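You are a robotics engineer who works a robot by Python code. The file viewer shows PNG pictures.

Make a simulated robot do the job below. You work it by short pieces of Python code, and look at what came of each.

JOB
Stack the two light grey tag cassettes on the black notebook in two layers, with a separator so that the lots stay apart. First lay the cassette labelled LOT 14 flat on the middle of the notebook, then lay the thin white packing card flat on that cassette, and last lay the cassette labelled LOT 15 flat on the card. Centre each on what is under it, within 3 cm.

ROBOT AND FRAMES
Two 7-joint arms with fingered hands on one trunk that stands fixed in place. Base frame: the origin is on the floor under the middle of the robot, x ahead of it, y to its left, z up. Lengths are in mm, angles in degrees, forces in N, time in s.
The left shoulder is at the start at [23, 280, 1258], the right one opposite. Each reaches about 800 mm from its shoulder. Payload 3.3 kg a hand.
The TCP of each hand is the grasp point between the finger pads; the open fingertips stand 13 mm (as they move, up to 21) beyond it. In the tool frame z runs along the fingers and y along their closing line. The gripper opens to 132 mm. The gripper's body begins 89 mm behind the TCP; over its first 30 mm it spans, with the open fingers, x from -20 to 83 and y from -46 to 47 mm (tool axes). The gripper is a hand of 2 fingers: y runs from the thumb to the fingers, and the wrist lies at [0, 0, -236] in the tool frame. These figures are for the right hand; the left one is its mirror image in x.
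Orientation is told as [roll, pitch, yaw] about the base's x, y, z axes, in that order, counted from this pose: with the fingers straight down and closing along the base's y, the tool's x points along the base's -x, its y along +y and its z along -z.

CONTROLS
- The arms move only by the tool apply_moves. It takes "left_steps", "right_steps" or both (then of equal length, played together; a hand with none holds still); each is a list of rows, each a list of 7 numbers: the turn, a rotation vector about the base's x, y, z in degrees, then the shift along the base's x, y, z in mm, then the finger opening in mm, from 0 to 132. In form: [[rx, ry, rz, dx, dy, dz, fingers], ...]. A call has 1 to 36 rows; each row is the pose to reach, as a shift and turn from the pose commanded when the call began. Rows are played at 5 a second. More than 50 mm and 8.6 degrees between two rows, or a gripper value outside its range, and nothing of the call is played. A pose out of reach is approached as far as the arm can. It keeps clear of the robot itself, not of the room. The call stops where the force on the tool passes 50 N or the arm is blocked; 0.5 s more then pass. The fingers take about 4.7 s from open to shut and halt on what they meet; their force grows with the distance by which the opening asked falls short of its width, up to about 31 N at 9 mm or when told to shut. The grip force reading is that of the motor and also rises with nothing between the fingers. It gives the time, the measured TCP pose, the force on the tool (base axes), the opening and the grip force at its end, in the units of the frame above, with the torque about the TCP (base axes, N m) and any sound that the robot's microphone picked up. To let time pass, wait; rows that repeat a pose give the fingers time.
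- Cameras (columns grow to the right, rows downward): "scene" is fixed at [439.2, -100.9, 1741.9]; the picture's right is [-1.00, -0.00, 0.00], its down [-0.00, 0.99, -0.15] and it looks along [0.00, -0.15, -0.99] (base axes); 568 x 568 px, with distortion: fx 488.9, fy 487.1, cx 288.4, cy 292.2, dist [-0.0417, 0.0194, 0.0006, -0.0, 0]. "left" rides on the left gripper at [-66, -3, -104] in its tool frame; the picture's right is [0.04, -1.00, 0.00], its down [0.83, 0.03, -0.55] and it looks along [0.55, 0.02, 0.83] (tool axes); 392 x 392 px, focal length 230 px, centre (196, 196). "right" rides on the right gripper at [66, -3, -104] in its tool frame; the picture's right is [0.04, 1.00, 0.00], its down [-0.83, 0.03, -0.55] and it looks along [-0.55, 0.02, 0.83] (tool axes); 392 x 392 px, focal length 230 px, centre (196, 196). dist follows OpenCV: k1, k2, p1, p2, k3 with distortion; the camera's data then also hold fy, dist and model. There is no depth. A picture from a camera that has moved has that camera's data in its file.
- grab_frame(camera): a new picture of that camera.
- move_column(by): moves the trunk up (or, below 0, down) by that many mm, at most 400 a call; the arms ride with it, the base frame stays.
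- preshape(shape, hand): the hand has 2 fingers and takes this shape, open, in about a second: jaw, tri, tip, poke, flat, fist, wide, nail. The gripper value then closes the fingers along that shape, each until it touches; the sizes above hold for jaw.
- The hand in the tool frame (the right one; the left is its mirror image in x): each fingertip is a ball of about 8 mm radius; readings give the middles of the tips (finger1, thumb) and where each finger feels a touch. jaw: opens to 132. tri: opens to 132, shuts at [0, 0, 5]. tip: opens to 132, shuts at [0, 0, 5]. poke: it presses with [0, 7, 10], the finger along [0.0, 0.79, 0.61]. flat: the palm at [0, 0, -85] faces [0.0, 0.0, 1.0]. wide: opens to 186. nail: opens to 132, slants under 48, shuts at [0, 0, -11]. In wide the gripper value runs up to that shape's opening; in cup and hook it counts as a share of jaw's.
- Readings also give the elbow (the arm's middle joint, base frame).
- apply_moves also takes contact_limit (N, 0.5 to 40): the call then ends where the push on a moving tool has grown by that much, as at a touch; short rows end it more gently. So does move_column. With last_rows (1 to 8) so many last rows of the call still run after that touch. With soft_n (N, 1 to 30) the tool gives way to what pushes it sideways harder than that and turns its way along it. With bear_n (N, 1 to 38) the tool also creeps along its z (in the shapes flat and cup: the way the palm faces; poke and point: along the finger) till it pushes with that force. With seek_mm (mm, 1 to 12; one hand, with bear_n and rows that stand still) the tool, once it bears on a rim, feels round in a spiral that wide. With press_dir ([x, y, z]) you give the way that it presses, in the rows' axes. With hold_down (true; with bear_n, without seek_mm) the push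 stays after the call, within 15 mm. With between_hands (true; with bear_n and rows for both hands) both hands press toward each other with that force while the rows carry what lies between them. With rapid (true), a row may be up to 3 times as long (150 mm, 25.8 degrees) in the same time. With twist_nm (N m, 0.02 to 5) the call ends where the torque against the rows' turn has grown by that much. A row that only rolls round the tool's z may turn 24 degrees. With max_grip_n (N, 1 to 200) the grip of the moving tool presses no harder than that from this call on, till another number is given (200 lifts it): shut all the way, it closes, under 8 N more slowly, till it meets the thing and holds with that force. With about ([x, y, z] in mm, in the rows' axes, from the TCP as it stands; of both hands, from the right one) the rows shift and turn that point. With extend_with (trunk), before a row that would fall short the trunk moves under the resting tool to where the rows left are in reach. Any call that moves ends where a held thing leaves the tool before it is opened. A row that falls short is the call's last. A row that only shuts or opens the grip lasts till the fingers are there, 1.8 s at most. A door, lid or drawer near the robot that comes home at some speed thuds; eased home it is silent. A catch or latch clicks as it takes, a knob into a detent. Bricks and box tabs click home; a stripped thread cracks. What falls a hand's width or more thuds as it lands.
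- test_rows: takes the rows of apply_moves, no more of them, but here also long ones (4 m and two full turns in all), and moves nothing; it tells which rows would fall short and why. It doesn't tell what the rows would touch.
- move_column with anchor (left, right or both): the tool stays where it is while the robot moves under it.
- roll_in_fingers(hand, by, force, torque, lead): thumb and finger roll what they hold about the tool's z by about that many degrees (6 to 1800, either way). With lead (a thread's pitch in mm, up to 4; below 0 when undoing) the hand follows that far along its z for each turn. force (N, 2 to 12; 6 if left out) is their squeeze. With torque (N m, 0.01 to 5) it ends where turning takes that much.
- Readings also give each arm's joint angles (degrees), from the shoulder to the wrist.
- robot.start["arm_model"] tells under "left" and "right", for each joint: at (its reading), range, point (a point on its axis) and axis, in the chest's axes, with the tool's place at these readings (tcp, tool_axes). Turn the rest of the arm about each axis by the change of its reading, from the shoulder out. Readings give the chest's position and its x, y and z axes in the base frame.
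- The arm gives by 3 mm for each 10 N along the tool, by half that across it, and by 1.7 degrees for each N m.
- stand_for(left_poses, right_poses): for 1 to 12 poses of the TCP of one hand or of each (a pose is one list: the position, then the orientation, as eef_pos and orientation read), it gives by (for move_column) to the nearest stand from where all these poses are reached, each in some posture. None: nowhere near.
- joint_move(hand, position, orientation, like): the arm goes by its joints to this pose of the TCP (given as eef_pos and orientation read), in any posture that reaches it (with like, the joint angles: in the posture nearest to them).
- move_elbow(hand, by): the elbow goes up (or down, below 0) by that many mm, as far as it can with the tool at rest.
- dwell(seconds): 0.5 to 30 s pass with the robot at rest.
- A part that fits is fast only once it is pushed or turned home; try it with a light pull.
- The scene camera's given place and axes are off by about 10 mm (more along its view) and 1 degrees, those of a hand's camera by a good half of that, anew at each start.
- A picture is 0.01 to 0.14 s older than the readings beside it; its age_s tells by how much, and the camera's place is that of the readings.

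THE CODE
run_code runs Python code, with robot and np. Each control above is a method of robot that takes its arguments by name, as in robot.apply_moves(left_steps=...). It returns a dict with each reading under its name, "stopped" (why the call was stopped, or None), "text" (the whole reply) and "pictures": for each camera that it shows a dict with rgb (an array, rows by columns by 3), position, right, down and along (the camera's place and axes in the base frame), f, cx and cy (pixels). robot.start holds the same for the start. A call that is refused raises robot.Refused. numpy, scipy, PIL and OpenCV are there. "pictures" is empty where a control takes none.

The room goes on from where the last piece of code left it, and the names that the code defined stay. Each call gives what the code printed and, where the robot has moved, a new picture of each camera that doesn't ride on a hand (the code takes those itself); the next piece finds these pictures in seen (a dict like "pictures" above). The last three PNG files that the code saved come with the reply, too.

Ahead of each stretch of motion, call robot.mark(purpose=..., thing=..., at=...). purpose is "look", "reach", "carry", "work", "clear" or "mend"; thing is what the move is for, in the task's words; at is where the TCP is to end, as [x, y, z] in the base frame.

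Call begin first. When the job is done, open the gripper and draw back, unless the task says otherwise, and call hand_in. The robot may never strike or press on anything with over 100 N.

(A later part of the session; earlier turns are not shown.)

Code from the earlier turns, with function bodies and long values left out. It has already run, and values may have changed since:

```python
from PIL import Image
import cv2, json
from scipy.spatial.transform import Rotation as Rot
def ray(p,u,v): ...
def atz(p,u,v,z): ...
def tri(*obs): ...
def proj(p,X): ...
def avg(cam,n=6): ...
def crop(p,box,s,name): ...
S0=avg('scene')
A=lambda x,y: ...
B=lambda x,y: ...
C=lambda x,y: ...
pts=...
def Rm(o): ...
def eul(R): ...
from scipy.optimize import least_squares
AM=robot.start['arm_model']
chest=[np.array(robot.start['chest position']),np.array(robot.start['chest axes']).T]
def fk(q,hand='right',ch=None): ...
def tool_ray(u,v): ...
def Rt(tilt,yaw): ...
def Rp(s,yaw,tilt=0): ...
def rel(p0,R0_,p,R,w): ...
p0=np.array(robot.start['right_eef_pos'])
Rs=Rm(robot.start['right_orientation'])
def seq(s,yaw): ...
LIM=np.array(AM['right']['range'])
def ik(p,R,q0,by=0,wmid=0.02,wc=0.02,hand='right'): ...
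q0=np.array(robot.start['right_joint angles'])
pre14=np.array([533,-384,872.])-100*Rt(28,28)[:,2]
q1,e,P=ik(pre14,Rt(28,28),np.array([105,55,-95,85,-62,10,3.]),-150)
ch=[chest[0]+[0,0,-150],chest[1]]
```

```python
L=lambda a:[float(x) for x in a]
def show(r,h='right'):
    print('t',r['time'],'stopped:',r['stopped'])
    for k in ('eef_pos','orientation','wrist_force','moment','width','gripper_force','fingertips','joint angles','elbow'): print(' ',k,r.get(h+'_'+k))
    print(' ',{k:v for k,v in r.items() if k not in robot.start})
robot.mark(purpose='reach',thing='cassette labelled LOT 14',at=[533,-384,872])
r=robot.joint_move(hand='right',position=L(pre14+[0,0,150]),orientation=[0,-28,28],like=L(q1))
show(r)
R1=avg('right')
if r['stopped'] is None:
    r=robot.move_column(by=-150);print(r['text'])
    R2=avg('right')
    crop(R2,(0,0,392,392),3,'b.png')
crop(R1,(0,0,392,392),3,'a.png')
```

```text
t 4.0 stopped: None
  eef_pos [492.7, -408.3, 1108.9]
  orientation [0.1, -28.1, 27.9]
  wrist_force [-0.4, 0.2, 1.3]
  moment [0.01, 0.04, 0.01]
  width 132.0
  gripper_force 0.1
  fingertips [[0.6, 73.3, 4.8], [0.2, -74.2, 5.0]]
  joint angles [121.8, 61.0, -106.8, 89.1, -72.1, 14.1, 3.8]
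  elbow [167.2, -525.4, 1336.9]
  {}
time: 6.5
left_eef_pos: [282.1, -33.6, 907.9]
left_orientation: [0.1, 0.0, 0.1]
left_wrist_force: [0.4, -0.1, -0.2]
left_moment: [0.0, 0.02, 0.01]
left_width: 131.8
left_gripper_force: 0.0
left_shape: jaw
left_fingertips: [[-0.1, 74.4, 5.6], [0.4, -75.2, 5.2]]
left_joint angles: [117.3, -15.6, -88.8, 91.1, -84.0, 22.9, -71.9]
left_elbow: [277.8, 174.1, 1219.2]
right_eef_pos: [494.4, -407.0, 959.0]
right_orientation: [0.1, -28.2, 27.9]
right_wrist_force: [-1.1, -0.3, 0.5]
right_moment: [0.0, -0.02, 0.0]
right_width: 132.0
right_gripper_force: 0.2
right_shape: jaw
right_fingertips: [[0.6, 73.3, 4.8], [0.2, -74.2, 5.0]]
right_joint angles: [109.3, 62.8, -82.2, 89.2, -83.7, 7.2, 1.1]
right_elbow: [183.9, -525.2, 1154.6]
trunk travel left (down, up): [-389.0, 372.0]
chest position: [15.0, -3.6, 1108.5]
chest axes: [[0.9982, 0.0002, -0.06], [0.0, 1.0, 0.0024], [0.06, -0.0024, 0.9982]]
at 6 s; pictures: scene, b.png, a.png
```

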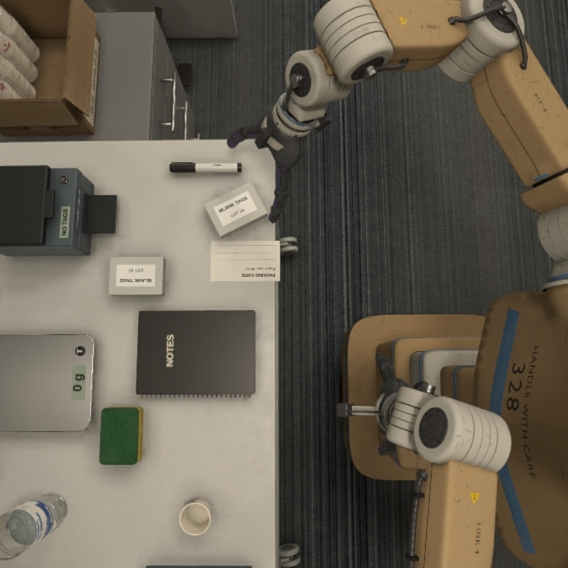

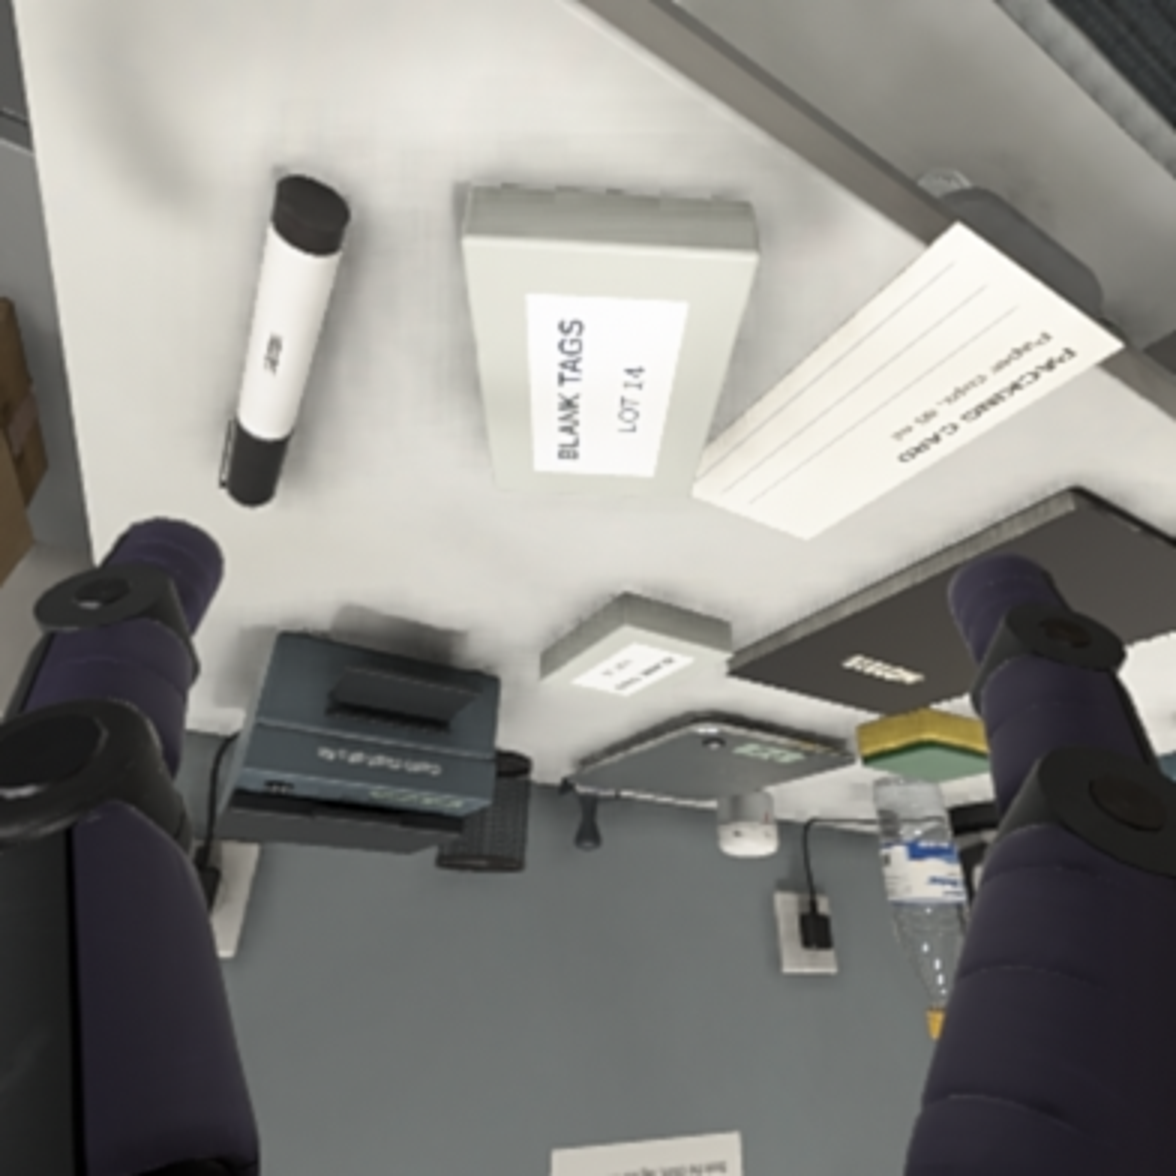

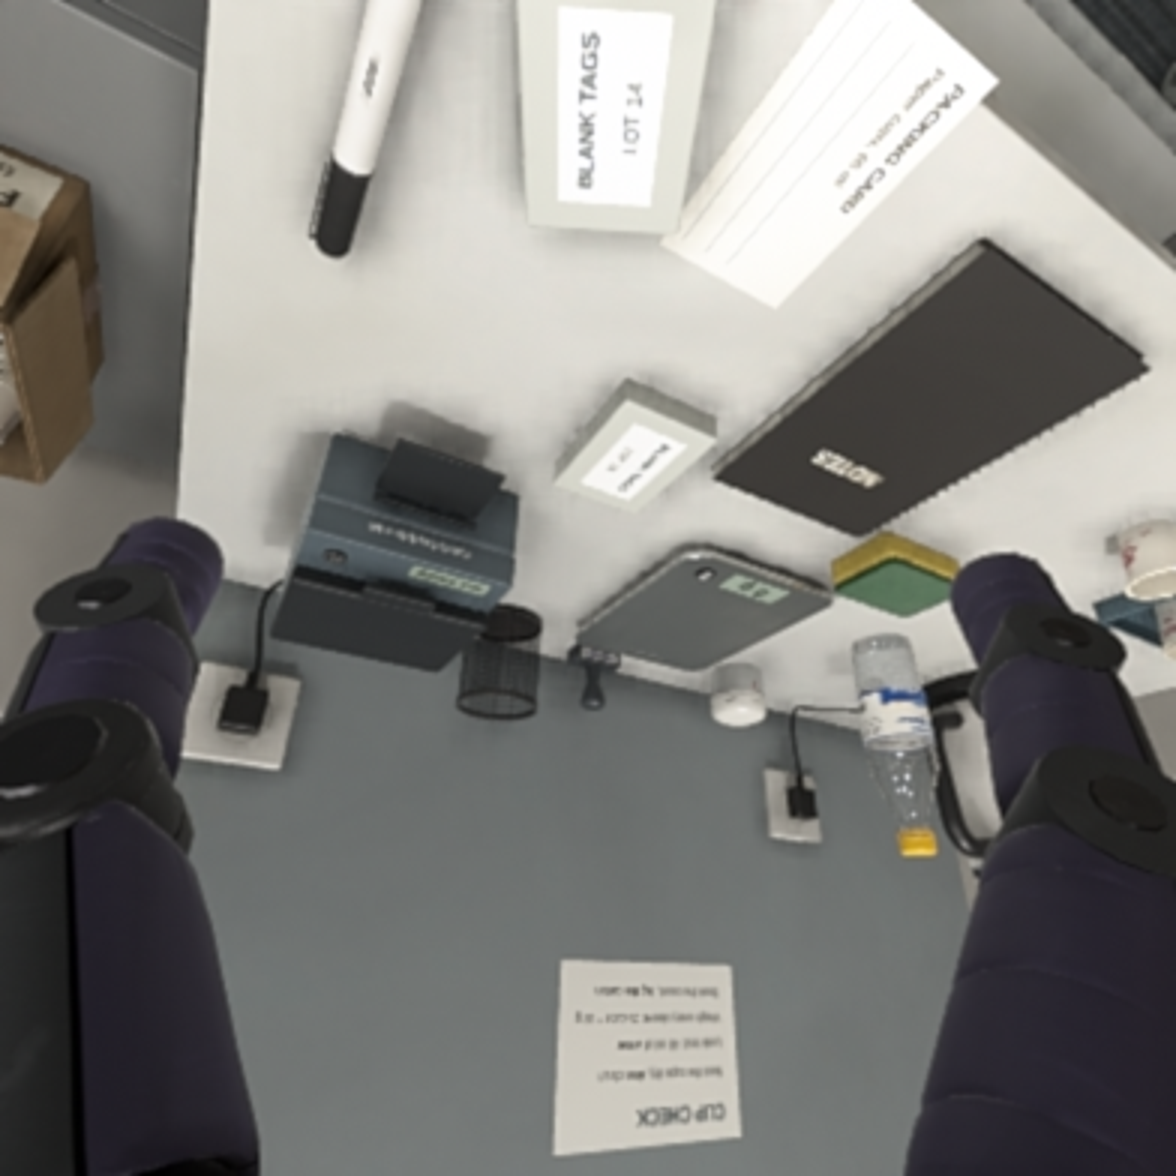

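```python
last=r
S1=avg('scene')
D1=lambda x,y:(R1,x/3,y/3)
D2=lambda x,y:(R2,x/3,y/3)
obs={k:list(v) for k,v in pts.items()}
add={'card_nr':[D2(958,221)],'card_nl':[D2(1125,346),D1(999,80)],'card_fl':[D2(806,540),D1(776,307)],'card_fr':[D2(691,494),D1(660,243)],
'14a':[D2(461,236)],'14b':[D2(759,253)],'14c':[D1(676,235)],'14d':[D1(529,224)],
'14la':[D2(526,294),D1(558,5)],'14lb':[D2(689,302),D1(674,14)],'14lc':[D2(653,477),D1(650,207)],'14ld':[D2(534,470),D1(558,200)],
'15a':[D2(625,624),D1(627,398)],'15b':[D2(731,653),D1(717,438)],'15c':[D1(641,513)],'15d':[D2(541,681),D1(556,482)],
'15la':[D2(635,642),D1(634,422)],'15lb':[D2(694,659),D1(686,445)],'15lc':[D2(627,696),D1(631,500)],'15ld':[D2(572,682),D1(582,481)],
'nb_fr':[D2(726,672),D1(714,478)],'nb_nr':[D2(1082,503),D1(990,245)],'nb_fl':[D1(860,538)]}
for k,v in add.items(): obs[k]+=v
obs['nb_nl']=[C(1124,1080),D1(1150,368)]
obs['14a_b']=[D2(471,184),B(404,283)]
obs['14b_b']=[D2(751,201),B(612,203)]
obs['15a_b']=[D2(625,592),D1(628,378),B(829,659)]
obs['15b_b']=[D2(731,623),D1(716,418),B(1021,665)]
obs['edge1']=[A(681,728),D2(927,248),B(777,163)]
obs['edge2']=[A(681,1050),D2(1094,365),D1(980,101),B(1050,174)]
def grp(k):
    if k.endswith('_b') or k.startswith('edge') or k.startswith('tab'): return 0
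    if k.startswith('card'): return 1
    if k.startswith('nb'): return 3
    return 2
def corr(p,c):
    M=np.c_[p['right'],p['down'],p['along']]
    q=dict(p);q['position']=p['position']+M@c[:3]
    M2=M@Rot.from_rotvec(np.radians(c[3:])).as_matrix()
    q['right'],q['down'],q['along']=M2.T
    return q
fixed=[]
def bundle():
    global cS,cH,ZZ,PT
    keys=list(obs)
    x0=np.r_[np.zeros(12),857,858,876,868,np.concatenate([tri(*obs[k])[0][:2] for k in keys])]
    def f(x):
        out=[x[:3]/[7,7,12],x[3:6]/0.7,x[6:9]/4,x[9:12]/0.4,[(x[13]-x[12]-1)/0.5]]
        cache={}
        def cp(p):
            if id(p) not in cache: cache[id(p)]=corr(p,x[:6] if 'dist' in p else x[6:12])
            return cache[id(p)]
        for i,k in enumerate(keys):
            X=np.r_[x[16+2*i:18+2*i],x[12+grp(k)]]
            for p,u,v in obs[k]: out.append((proj(cp(p),X)-[u,v])/0.5)
        for X,(p,u,v),sg in fixed: out.append((proj(cp(p),X)-[u,v])/sg)
        return np.concatenate(out)
    s=least_squares(f,x0,loss='soft_l1');x=s.x
    cS,cH,ZZ=x[:6],x[6:12],x[12:16]
    PT={k:np.r_[x[16+2*i:18+2*i],x[12+grp(k)]] for i,k in enumerate(keys)}
    sd=np.sqrt(np.diag(np.linalg.inv(s.jac.T@s.jac)))
    print('rms',np.sqrt(np.mean(s.fun**2)),cS,cH,ZZ,'sd',sd[12:18])
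bundle()
for k in PT: print(k,PT[k])
Rn=Rm(last['right_orientation']);pn=np.array(last['right_eef_pos'])
tips=[pn+Rn@np.array(t) for t in last['right_fingertips']]
def overlay(p,Xs,box,s,name,rad=8):
    im=np.array(Image.fromarray(p['rgb']).crop(box).resize(((box[2]-box[0])*s,(box[3]-box[1])*s),Image.BICUBIC))
    for X in Xs:
        d=X-p['position'];d/=np.linalg.norm(d);a=np.cross(d,[0.3,0.5,0.1]);a/=np.linalg.norm(a);b=np.cross(d,a)
        for t in np.linspace(0,6.28,30):
            u=(proj(p,X+rad*(a*np.cos(t)+b*np.sin(t)))-box[:2])*s
            cv2.circle(im,(int(u[0]),int(u[1])),1,(255,0,0),-1)
    Image.fromarray(im).save(name)
overlay(corr(R2,cH),tips,(0,150,392,260),4,'a.png')
overlay(corr(S1,cS),tips,(210,110,320,240),8,'b.png')
print([proj(corr(R2,cH),t) for t in tips],[proj(corr(S1,cS),t) for t in tips])
```

```text
rms 1.3128529637051856 [-2.7 -1.1  9.9 -0.3  0.1 -0.5] [-1.3  2.2  8.4 -0.1 -0.3 -0.9] [853.6 854.4 874.1 863.7] sd [3.7 3.7 3.7 3.7 1.5 3.7]
card_nr [ 456.7 -327.9  854.4]
card_nl [ 455.8 -251.8  854.4]
card_fl [ 582.4 -250.1  854.4]
card_fr [ 583.3 -324.5  854.4]
tabcorner [ 468.9 -527.3  853.6]
14a [ 511.1 -434.9  874.1]
14b [ 479.  -374.7  874.1]
14c [ 564.4 -329.5  874.1]
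14d [ 595.3 -389.   874.1]
14la [ 516.8 -415.9  874.1]
14lb [ 498.1 -380.2  874.1]
14lc [ 560.2 -347.5  874.1]
14ld [ 578.8 -383.1  874.1]
15a [ 665.  -291.2  874.1]
15b [ 664.1 -223.8  874.1]
15c [ 759.4 -220.   874.1]
15d [ 760.4 -289.1  874.1]
15la [ 678.7 -276.6  874.1]
15lb [ 679.  -237.   874.1]
15lc [ 748.6 -235.   874.1]
15ld [ 748.5 -275.   874.1]
nb_fr [ 706.7 -192.   863.7]
nb_nr [ 498.9 -197.3  863.7]
nb_fl [705.  -44.7 863.7]
nb_nl [497.3 -49.2 863.7]
14a_b [ 511.6 -434.8  853.6]
14b_b [ 479.7 -374.4  853.6]
15a_b [ 668.  -289.3  853.6]
15b_b [ 666.7 -221.4  853.6]
edge1 [ 465.6 -327.5  853.6]
edge2 [ 464.6 -250.9  853.6]
[array([336.5, 188.4]), array([ 54.3, 174.7])] [array([276.3, 217.4]), array([236.3, 143.1])]
at 6 s; pictures: a.png, b.png
```

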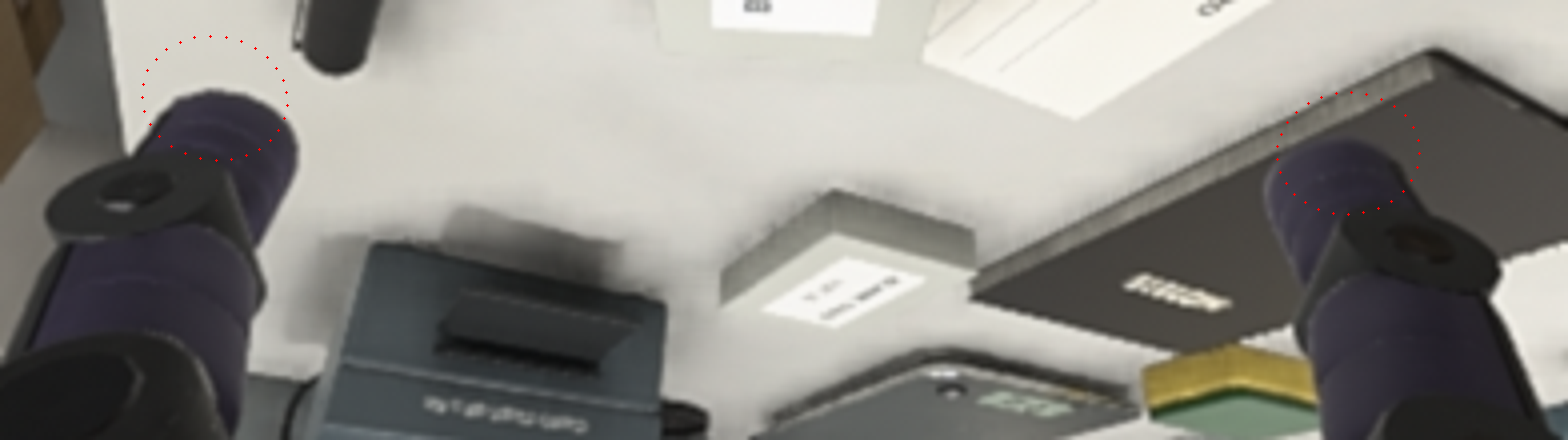

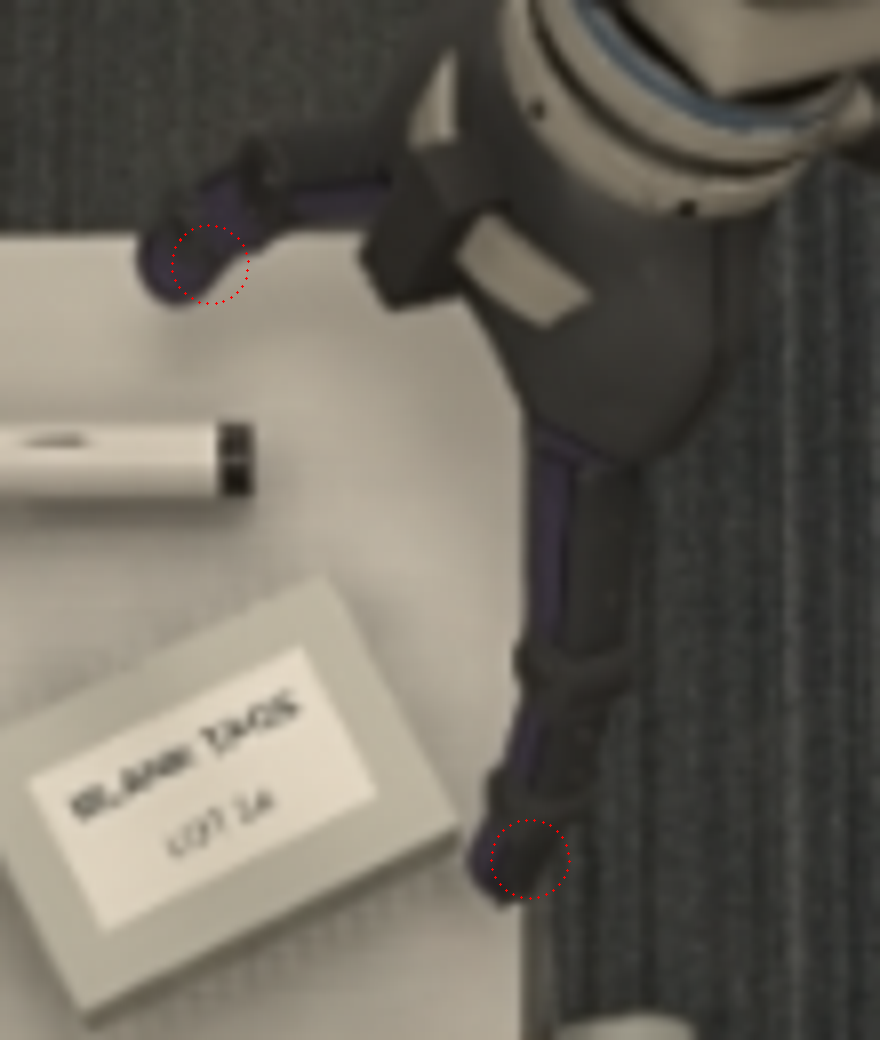

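```python
fixed=[(tips[0],(R2,333.5,199.8),1.0),(tips[1],(R2,55.5,188.2),1.0),(tips[0],(S0,210+508/8,110+864/8),0.6),(tips[1],(S0,210+178/8,110+263/8),0.6)]
bundle()
for k in PT: print(k,PT[k])
for k in obs:
    print(k,[(proj(corr(p,cS if 'dist' in p else cH),PT[k])-[u,v]).round(1).tolist() for p,u,v in obs[k]])
cen=lambda ks:np.mean([PT[k] for k in ks],0)
print(cen(['14a','14b','14c','14d']),cen(['15a','15b','15c','15d']),cen(['nb_fr','nb_fl','nb_nr','nb_nl']))
```

```text
rms 1.3109330615986716 [ 0.3 -1.6 12.7 -0.3  0.1 -0. ] [ 0.2 -4.2  6.5 -0.1 -0.6 -0.7] [848.7 849.5 869.3 858.8] sd [0.8 0.7 0.7 0.9 0.5 0.6]
card_nr [ 452.9 -329.1  849.5]
card_nl [ 452.6 -252.8  849.5]
card_fl [ 579.4 -252.1  849.5]
card_fr [ 579.7 -326.7  849.5]
tabcorner [ 463.3 -529.8  848.7]
14a [ 506.4 -436.7  869.3]
14b [ 474.8 -376.2  869.3]
14c [ 560.6 -331.5  869.3]
14d [ 591.1 -391.4  869.3]
14la [ 512.3 -417.8  869.3]
14lb [ 493.8 -381.9  869.3]
14lc [ 556.3 -349.7  869.3]
14ld [ 574.6 -385.4  869.3]
15a [ 661.8 -294.   869.3]
15b [ 661.4 -226.4  869.3]
15c [ 757.  -223.2  869.3]
15d [ 757.5 -292.6  869.3]
15la [ 675.6 -279.5  869.3]
15lb [ 676.2 -239.7  869.3]
15lc [ 746.  -238.3  869.3]
15ld [ 745.5 -278.4  869.3]
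nb_fr [ 704.4 -194.8  858.8]
nb_nr [ 496.1 -198.4  858.8]
nb_fl [703.9 -47.2 858.8]
nb_nl [495.7 -50.1 858.8]
14a_b [ 507.  -436.7  848.7]
14b_b [ 475.6 -375.9  848.7]
15a_b [ 664.8 -292.1  848.7]
15b_b [ 664.1 -223.9  848.7]
edge1 [ 461.8 -328.8  848.7]
edge2 [ 461.4 -252.   848.7]
card_nr [[-0.1, -0.5], [0.1, 0.1], [0.1, 0.0]]
card_nl [[-0.3, -0.2], [-0.1, 0.3], [0.3, -0.0], [-0.0, 0.0]]
card_fl [[0.2, -0.1], [-0.5, 0.0], [0.6, 0.1], [-0.3, 0.4]]
card_fr [[0.1, 0.4], [0.4, 0.0], [-7.9, -2.8], [0.3, 0.2]]
tabcorner [[-0.0, -0.3], [0.3, -0.1]]
14a [[0.4, -0.3], [-0.3, -0.0], [0.1, 0.2]]
14b [[0.2, -0.1], [0.1, 0.2], [-0.0, 0.0]]
14c [[-0.3, -0.1], [-0.0, 1.1], [0.3, -0.4]]
14d [[0.1, 0.1], [-1.1, -0.0], [0.2, 0.2]]
14la [[0.0, 0.4], [0.1, -0.0], [-0.2, -0.6], [0.0, 0.4]]
14lb [[0.1, 0.6], [0.4, -0.1], [-0.1, -0.1], [-0.2, -0.0]]
14lc [[-0.3, 0.2], [0.3, 0.3], [0.1, -0.3], [-0.2, -0.2]]
14ld [[-0.1, 0.1], [-0.1, -0.5], [-0.0, -0.1], [-0.0, 0.2]]
15a [[0.4, -0.5], [0.2, -0.2], [-0.0, 0.6], [0.0, 0.6]]
15b [[-0.1, -0.9], [-0.5, -0.0], [0.7, 0.8], [0.2, 0.4]]
15c [[0.2, 0.4], [-0.1, -0.3], [-0.8, 0.1]]
15d [[0.3, 0.1], [-0.0, -0.4], [-0.0, 0.6], [-0.3, 0.6]]
15la [[-0.1, -0.1], [0.2, -0.2], [-0.2, -0.1], [0.3, 0.0]]
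15lb [[-0.4, -0.4], [-0.2, 0.0], [0.6, -0.0], [0.2, -0.0]]
15lc [[-0.3, 0.3], [-0.3, -0.6], [0.3, -0.3], [-0.5, -0.1]]
15ld [[0.1, 0.3], [0.1, -0.8], [-0.2, -0.1], [-0.3, 0.1]]
nb_fr [[0.2, 0.6], [-0.3, -0.2], [-0.1, 0.5], [-0.3, -0.2]]
nb_nr [[0.0, -0.1], [0.2, 1.6], [0.8, -0.2], [-1.0, 0.0]]
nb_fl [[-0.1, 0.4], [-0.8, -0.2], [0.0, -0.2]]
nb_nl [[-1.0, -0.3], [0.7, 0.0]]
14a_b [[-0.1, 0.1], [0.4, -0.6]]
14b_b [[-0.1, 0.1], [0.1, -0.4]]
15a_b [[0.1, -0.0], [-0.2, 0.2], [0.1, -0.4]]
15b_b [[-0.1, 0.1], [0.0, 0.1], [0.0, -0.3]]
edge1 [[-0.1, -0.2], [0.0, -0.2], [0.4, 0.6]]
edge2 [[-0.1, 0.3], [0.3, -0.2], [-0.3, -0.0], [-0.2, 0.6]]
[ 533.2 -384.   869.3] [ 709.4 -259.   869.3] [ 600.  -122.6  858.8]
at 6 s; pictures: none, as the robot has not moved
```

```python
obs['card_fr'].pop(2)
from scipy.spatial.transform import Slerp
from scipy.ndimage import gaussian_filter1d
def cur(): return np.array(last['right_eef_pos']),Rm(last['right_orientation'])
def path(wps,w,step=30,rstep=6,n=None,smooth=0.06,start=None,ease=True):
    p0,Rs=start or cur()
    P=np.array([p0]+[np.array(p,float) for p,R in wps]);RR=Rot.from_matrix([Rs]+[R for p,R in wps])
    d=[max(np.linalg.norm(P[i+1]-P[i])/step,np.degrees((RR[i+1]*RR[i].inv()).magnitude())/rstep,1e-3) for i in range(len(wps))]
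    s=np.r_[0,np.cumsum(d)];N=n or max(2,int(np.ceil(s[-1]))+1);s/=s[-1]
    g=np.linspace(0,1,401)
    Pg=np.c_[[np.interp(g,s,P[:,i]) for i in range(3)]].T
    Qg=Slerp(s,RR)(g).as_quat()
    for i in range(1,401):
        if Qg[i]@Qg[i-1]<0: Qg[i]*=-1
    X=np.c_[Pg,Qg]
    if smooth and len(wps)>1:
        E=np.r_[2*X[0]-X[:0:-1],X,2*X[-1]-X[-2::-1]]
        X=gaussian_filter1d(E,smooth*400,axis=0)[400:801]
    rows=[]
    for i in range(1,N+1):
        t=i/N;u=0.4*t+0.6*(3*t*t-2*t**3) if ease else t
        x=np.array([np.interp(u,g,X[:,j]) for j in range(7)])
        rows.append(rel(p0,Rs,x[:3],Rot.from_quat(x[3:]).as_matrix(),w(u) if callable(w) else w))
    return rows
def go(rows,**k):
    global last
    last=robot.apply_moves(right_steps=rows,**k);show(last);return last
def tcp(ball,R): return np.array(ball,float)-5*R[:,2]
R14=Rt(28,28);g14=tcp([533.5,-384,862.5],R14)
p0,Rs=cur()
print(robot.test_rows(right_steps=[rel(p0,Rs,np.array(p)-[0,0,6],R,60) for p,R in seq(1,25)[1:]])['text'])
robot.mark(purpose='reach',thing='cassette labelled LOT 14',at=L(g14))
go(path([(g14-14*R14[:,2],R14)],90,n=8))
R3=avg('right');crop(R3,(0,0,392,392),3,'a.png')
```

```text
every row is in reach
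right fingertips at the last pose, as now bent (base frame): [[520.0, -85.0, 991.0], [521.0, -233.0, 992.0]]
t 8.6 stopped: None
  eef_pos [525.7, -386.9, 882.9]
  orientation [-1.2, -28.1, 28.4]
  wrist_force [-3.2, 0.7, 10.7]
  moment [-0.6, -0.23, -0.17]
  width 89.5
  gripper_force 0.1
  fingertips [[0.2, 52.8, 4.5], [-0.2, -54.8, 4.2]]
  joint angles [103.5, 58.8, -93.8, 87.3, -67.0, 3.2, 2.0]
  elbow [204.6, -516.7, 1135.9]
  {'right_touch': [None, [4.5, -59.8, 11.5]], "right joints allow a turn about the tool's z of": [180.0, -180.0]}
at 9 s; pictures: scene, a.png
```

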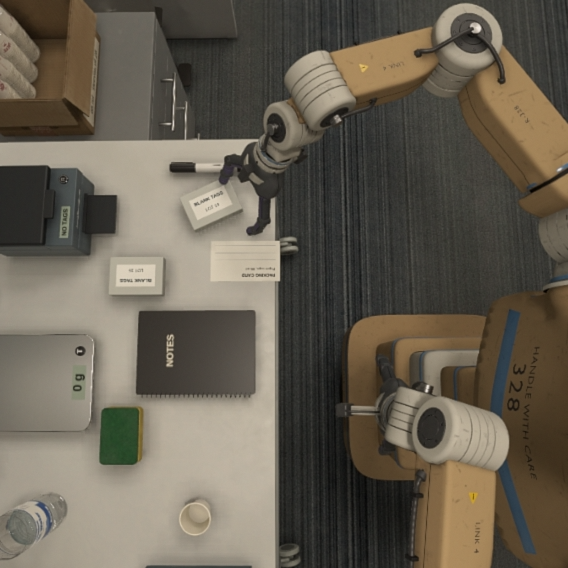

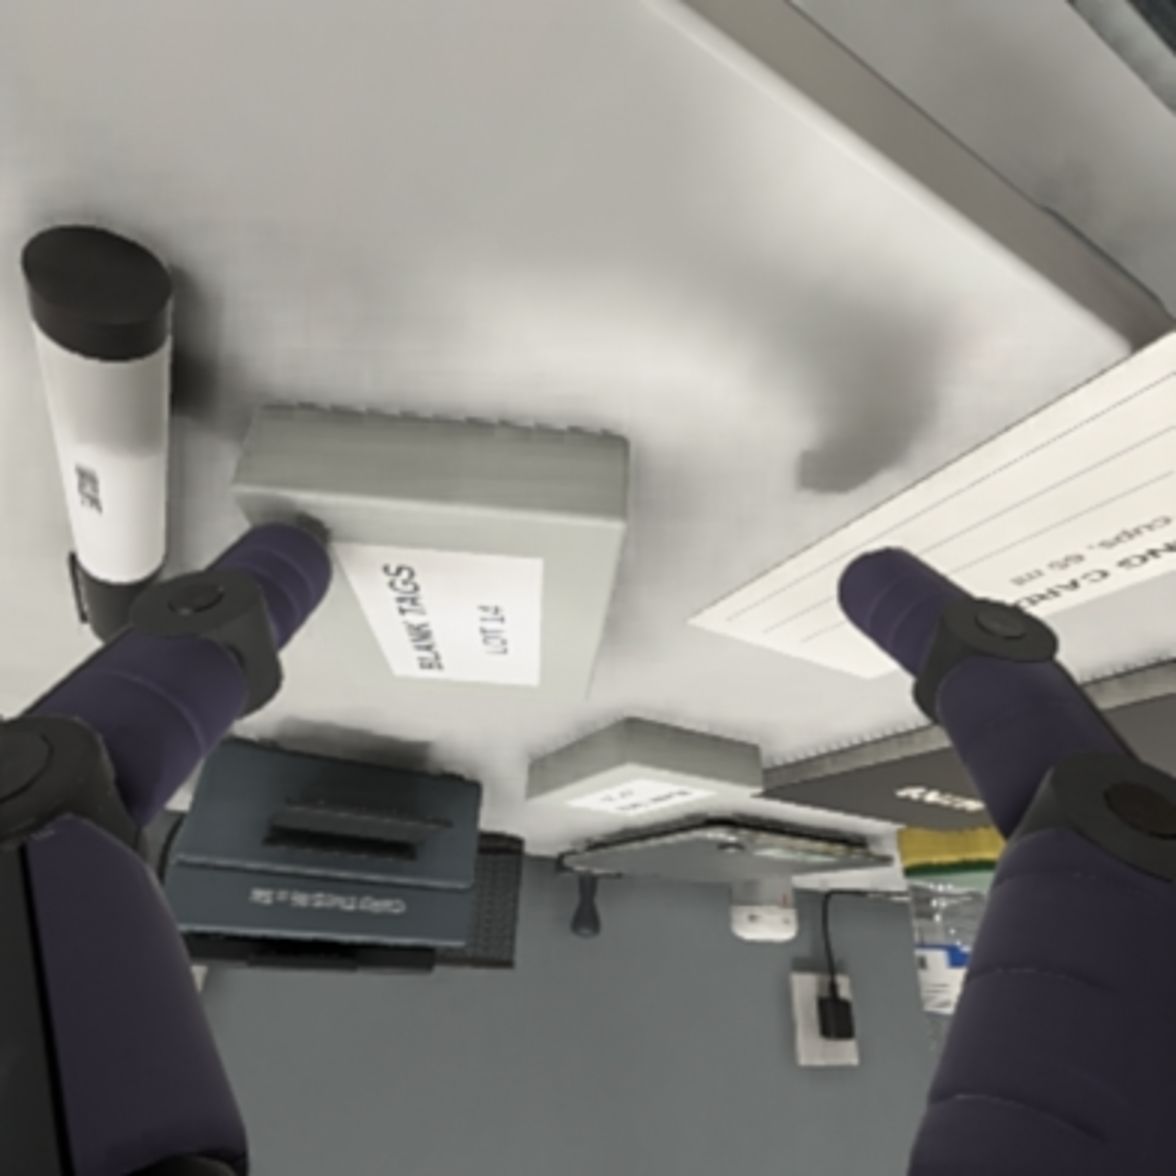

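```python
print(last['text'])
print(np.array(path([(g14-14*R14[:,2],R14)],90,n=8,start=(pn,Rn))), g14-14*R14[:,2])
p3,Rr3=cur()
print('touch',p3+Rr3@np.array(last['right_touch'][1]),'tips',[p3+Rr3@np.array(t) for t in last['right_fingertips']])
S2=avg('scene');crop(S2,(160,140,300,290),8,'a.png')
d=np.abs(S2['rgb'].astype(int)-S0['rgb'].astype(int)).sum(2)
Image.fromarray(np.clip(d*3,0,255).astype(np.uint8)).resize((1136,1136)).save('b.png')
R3c=corr(R3,cH)
for z in (870,873):
  print([atz(R3c,u/3,v/3,z) for u,v in ((232,486),(627,521),(330,542),(543,557),(540,686),(395,675))])
```

```text
time: 8.6
left_eef_pos: [281.3, -34.5, 907.7]
left_orientation: [0.1, 0.6, 0.1]
left_wrist_force: [0.1, -0.7, 0.3]
left_moment: [0.01, 0.0, 0.0]
left_width: 131.8
left_gripper_force: 0.0
left_shape: jaw
left_fingertips: [[-0.1, 74.4, 5.6], [0.4, -75.2, 5.2]]
left_joint angles: [117.2, -15.7, -89.1, 90.2, -83.9, 23.4, -72.6]
left_elbow: [280.5, 172.0, 1219.8]
right_eef_pos: [525.7, -386.9, 882.9]
right_orientation: [-1.2, -28.1, 28.4]
right_wrist_force: [-3.2, 0.7, 10.7]
right_moment: [-0.6, -0.23, -0.17]
right_width: 89.5
right_gripper_force: 0.1
right_shape: jaw
right_fingertips: [[0.2, 52.8, 4.5], [-0.2, -54.8, 4.2]]
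right_touch: [-, [4.5, -59.8, 11.5]]
right_joint angles: [103.5, 58.8, -93.8, 87.3, -67.0, 3.2, 2.0]
right_elbow: [204.6, -516.7, 1135.9]
right joints allow a turn about the tool's z of: [180.0, -180.0]
trunk travel left (down, up): [-389.0, 372.0]
chest position: [13.9, -2.3, 1107.3]
chest axes: [[0.9982, 0.0, -0.0592], [0.0001, 1.0, 0.0016], [0.0592, -0.0016, 0.9982]]
[[ -0.    0.    0.    2.4   1.4  -6.   90. ]
 [ -0.    0.    0.    6.    3.6 -15.4  90. ]
 [ -0.1   0.    0.   10.6   6.4 -27.1  90. ]
 [ -0.1   0.1   0.   15.6   9.4 -39.9  90. ]
 [ -0.1   0.1   0.   20.6  12.4 -52.6  90. ]
 [ -0.1   0.1   0.   25.2  15.2 -64.3  90. ]
 [ -0.2   0.1   0.   28.9  17.4 -73.7  90. ]
 [ -0.2   0.1   0.1  31.2  18.8 -79.7  90. ]] [ 525.6 -388.2  879.3]
touch [ 555.  -439.3  871.7] tips [array([ 502.8, -339.4,  877.9]), array([ 553.2, -434.4,  880.3])]
[array([ 548.5, -445.9,  870. ]), array([ 519.5, -384.9,  870. ]), array([ 557.5, -427.8,  870. ]), array([ 538.9, -391.6,  870. ]), array([ 603.3, -360.7,  870. ]), array([ 621.2, -397.4,  870. ])]
[array([ 543.4, -445.5,  873. ]), array([ 515.7, -387.2,  873. ]), array([ 552.1, -428.2,  873. ]), array([ 534.3, -393.6,  873. ]), array([ 595.8, -364.1,  873. ]), array([ 612.9, -399.1,  873. ])]
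at 9 s; pictures: a.png, b.png
```

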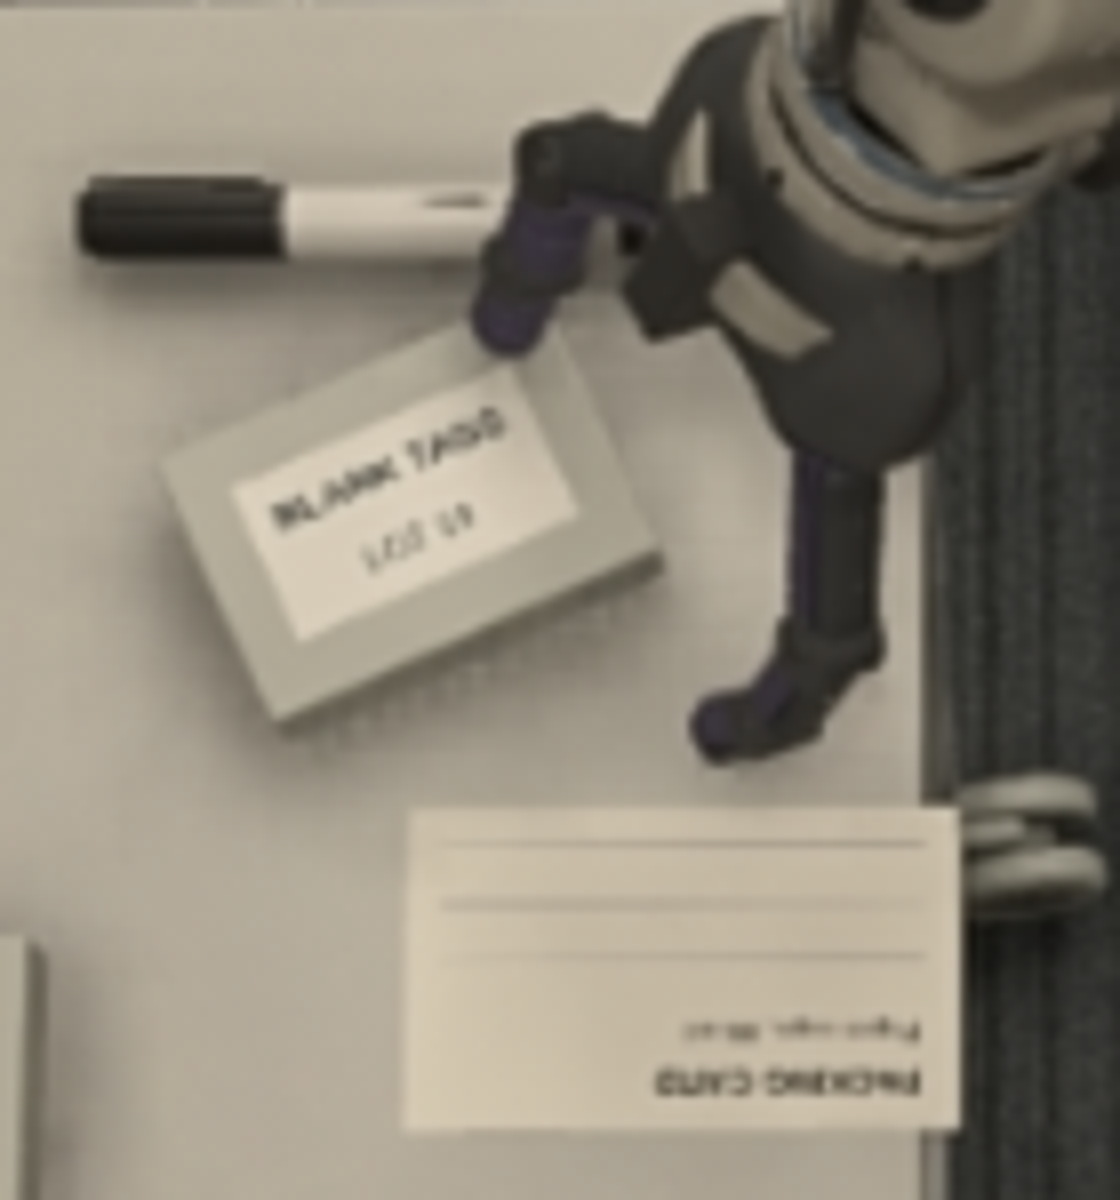

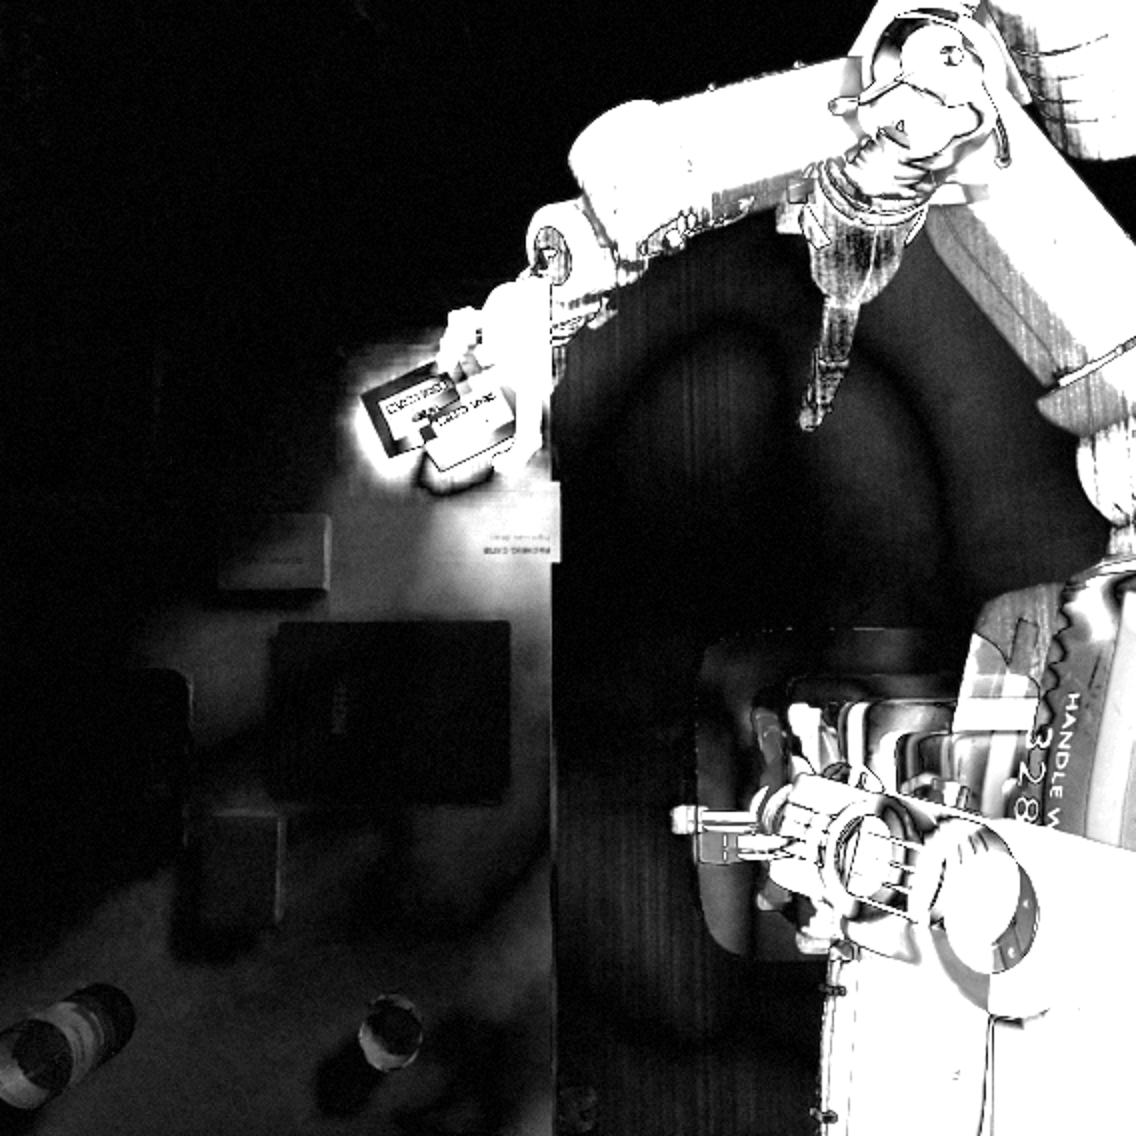

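```python
import inspect
E=lambda x,y:(S0,160+x/8,140+y/8)
D3=lambda x,y:(R3,x/3,y/3)
obs.update({'n14b':[E(661,548),D3(627,521)],'n14lb':[E(579,513),D3(543,557)],'n14lc':[E(300,643),D3(540,686)],'n14ld':[E(229,488),D3(395,675)],'n14la':[E(508,360),D3(330,542)]})
obs['card_fr'].append(D3(687,622));obs['card_fl'].append(D3(868,679));obs['edge1'].append(D3(1130,354));obs['15a'].append(D3(631,764))
def bundle(ztop=872):
    global cS,cH,ZZ,PT
    keys=list(obs)
    x0=np.r_[np.zeros(12),852,853,872,862,np.concatenate([tri(*obs[k])[0][:2] for k in keys])]
    def f(x):
        out=[x[:3]/[7,7,12],x[3:6]/0.7,x[6:9]/4,x[9:12]/0.4,[(x[13]-x[12]-1)/0.5,(x[14]-ztop)/0.3]]
        cache={}
        def cp(p):
            if id(p) not in cache: cache[id(p)]=corr(p,x[:6] if 'dist' in p else x[6:12])
            return cache[id(p)]
        for i,k in enumerate(keys):
            X=np.r_[x[16+2*i:18+2*i],x[12+grp(k)]]
            for p,u,v in obs[k]: out.append((proj(cp(p),X)-[u,v])/(1.2 if p is R3 else 0.5))
        for X,(p,u,v),sg in fixed: out.append((proj(cp(p),X)-[u,v])/sg)
        return np.concatenate(out)
    s=least_squares(f,x0,loss='soft_l1');x=s.x
    cS,cH,ZZ=x[:6],x[6:12],x[12:16]
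    PT={k:np.r_[x[16+2*i:18+2*i],x[12+grp(k)]] for i,k in enumerate(keys)}
    print('rms',np.sqrt(np.mean(s.fun**2)),cS,cH,ZZ)
bundle()
c14=cen(['n14la','n14lb','n14lc','n14ld']);d=PT['n14lc']+PT['n14ld']-PT['n14la']-PT['n14lb'];y14=np.degrees(np.arctan2(d[1],d[0]))
print(c14,y14,'marker edge',atz(corr(S0,cS),200,140+258/8,861))
print(cen(['15a','15b','15c','15d']),cen(['nb_fr','nb_fl','nb_nr','nb_nl']),[PT[k] for k in PT if k[:4] in('card','edge')])
assert np.linalg.norm(c14[:2]-[579,-395])<6
R14=Rt(28,y14);g14=tcp([c14[0],c14[1],863],R14)
cmd=(np.array([525.6,-388.2,879.3]),Rt(28,28))
robot.mark(purpose='mend',thing='cassette labelled LOT 14',at=L(g14))
go(path([(cmd[0]+[0,0,22],Rt(28,28)),(g14+[-8,-2,32],R14),(g14+[0,0,21],R14)],90,n=7,start=cmd,smooth=0.04))
R4=avg('right');crop(R4,(0,0,392,392),3,'a.png')
```

```text
rms 0.7427718055206177 [-0.  -1.5 14.4 -0.2  0.2  0.1] [ 0.3 -3.2  6.2 -0.1 -0.7 -0.6] [850.  850.7 871.1 860.4]
[ 579.3 -394.9  871.1] 25.631665315630066 marker edge [ 602.3 -458.   861. ]
[ 708.5 -259.7  871.1] [ 599.7 -123.6  860.4] [array([ 453. , -329.2,  850.7]), array([ 452.7, -253. ,  850.7]), array([ 579.2, -252.5,  850.7]), array([ 579.4, -327.5,  850.7]), array([ 461.9, -328.9,  850. ]), array([ 461.4, -252.2,  850. ])]
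t 11.2 stopped: None
  eef_pos [574.9, -393.4, 890.5]
  orientation [0.1, -28.0, 25.7]
  wrist_force [0.1, 0.2, 0.6]
  moment [-0.02, 0.02, -0.04]
  width 89.7
  gripper_force 0.1
  fingertips [[0.2, 52.8, 4.5], [-0.3, -54.0, 5.1]]
  joint angles [103.9, 48.8, -95.0, 67.1, -67.3, 8.3, -4.7]
  elbow [240.6, -481.5, 1143.7]
  {"right joints allow a turn about the tool's z of": [190.0, -190.0]}
at 11 s; pictures: scene, a.png
```

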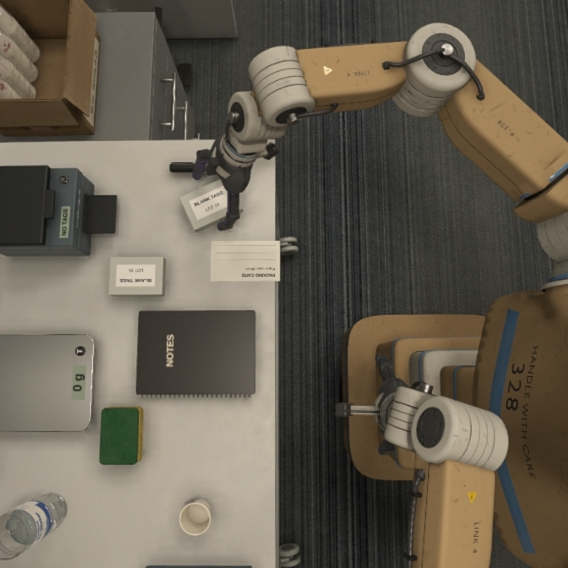

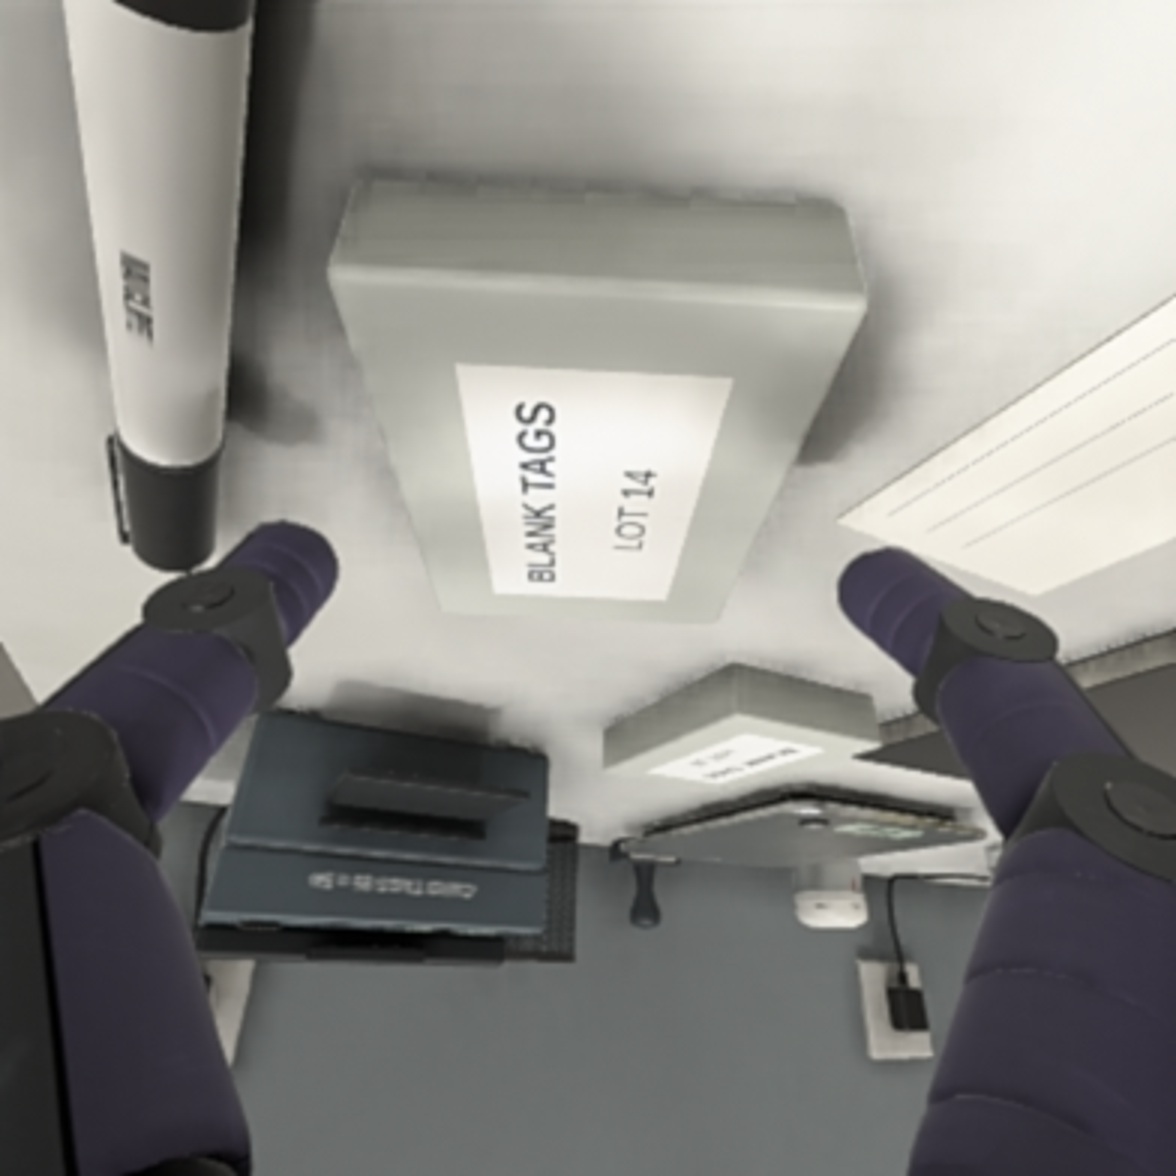

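```python
R4c=corr(R4,cH)
lab=np.array([atz(R4c,u/3,v/3,871.3) for u,v in ((456,363),(734,378),(666,600),(495,592))]);print(lab,lab.mean(0),g14)
robot.mark(purpose='reach',thing='cassette labelled LOT 14',at=L(g14))
r=go(path([(g14+[0,0,-0.5],R14)],84,n=4),contact_limit=4)
if r['stopped'] is None:
    r=go([[0,0,0,0,0,0,50]],max_grip_n=14)
R5=avg('right',3);crop(R5,(0,0,392,392),3,'a.png')
```

```text
[[ 555.6 -427.9  871.3]
 [ 538.5 -391.7  871.3]
 [ 601.9 -361.6  871.3]
 [ 619.1 -397.8  871.3]] [ 578.8 -394.8  871.3] [ 577.2 -395.9  867.4]
t 12.7 stopped: None
  eef_pos [576.5, -397.9, 865.3]
  orientation [0.0, -27.8, 25.5]
  wrist_force [0.1, 0.0, -0.9]
  moment [0.03, 0.01, 0.01]
  width 82.6
  gripper_force 0.1
  fingertips [[0.3, 50.5, 5.2], [0.9, -50.9, 5.6]]
  joint angles [100.5, 49.2, -95.1, 67.2, -64.3, 7.2, -5.1]
  elbow [242.9, -479.8, 1132.2]
  {"right joints allow a turn about the tool's z of": [190.0, -190.0]}
t 14.0 stopped: None
  eef_pos [576.5, -398.9, 865.8]
  orientation [0.1, -27.8, 25.6]
  wrist_force [0.9, -0.1, -0.4]
  moment [-0.01, -0.01, -0.01]
  width 63.7
  gripper_force 14.1
  fingertips [[0.1, 38.3, 5.0], [0.6, -42.1, 3.5]]
  joint angles [100.6, 49.1, -95.1, 67.0, -64.3, 7.3, -5.1]
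  elbow [242.9, -484.9, 1132.1]
  {'left_mean force': [0.15, 0.26, 0.07], 'right_mean force': [-0.08, 0.31, -0.07], 'right_touch': [[0.7, 34.6, 4.8], [-0.1, -35.9, 3.8]], "right joints allow a turn about the tool's z of": [190.0, -190.0]}
at 14 s; pictures: scene, a.png
```

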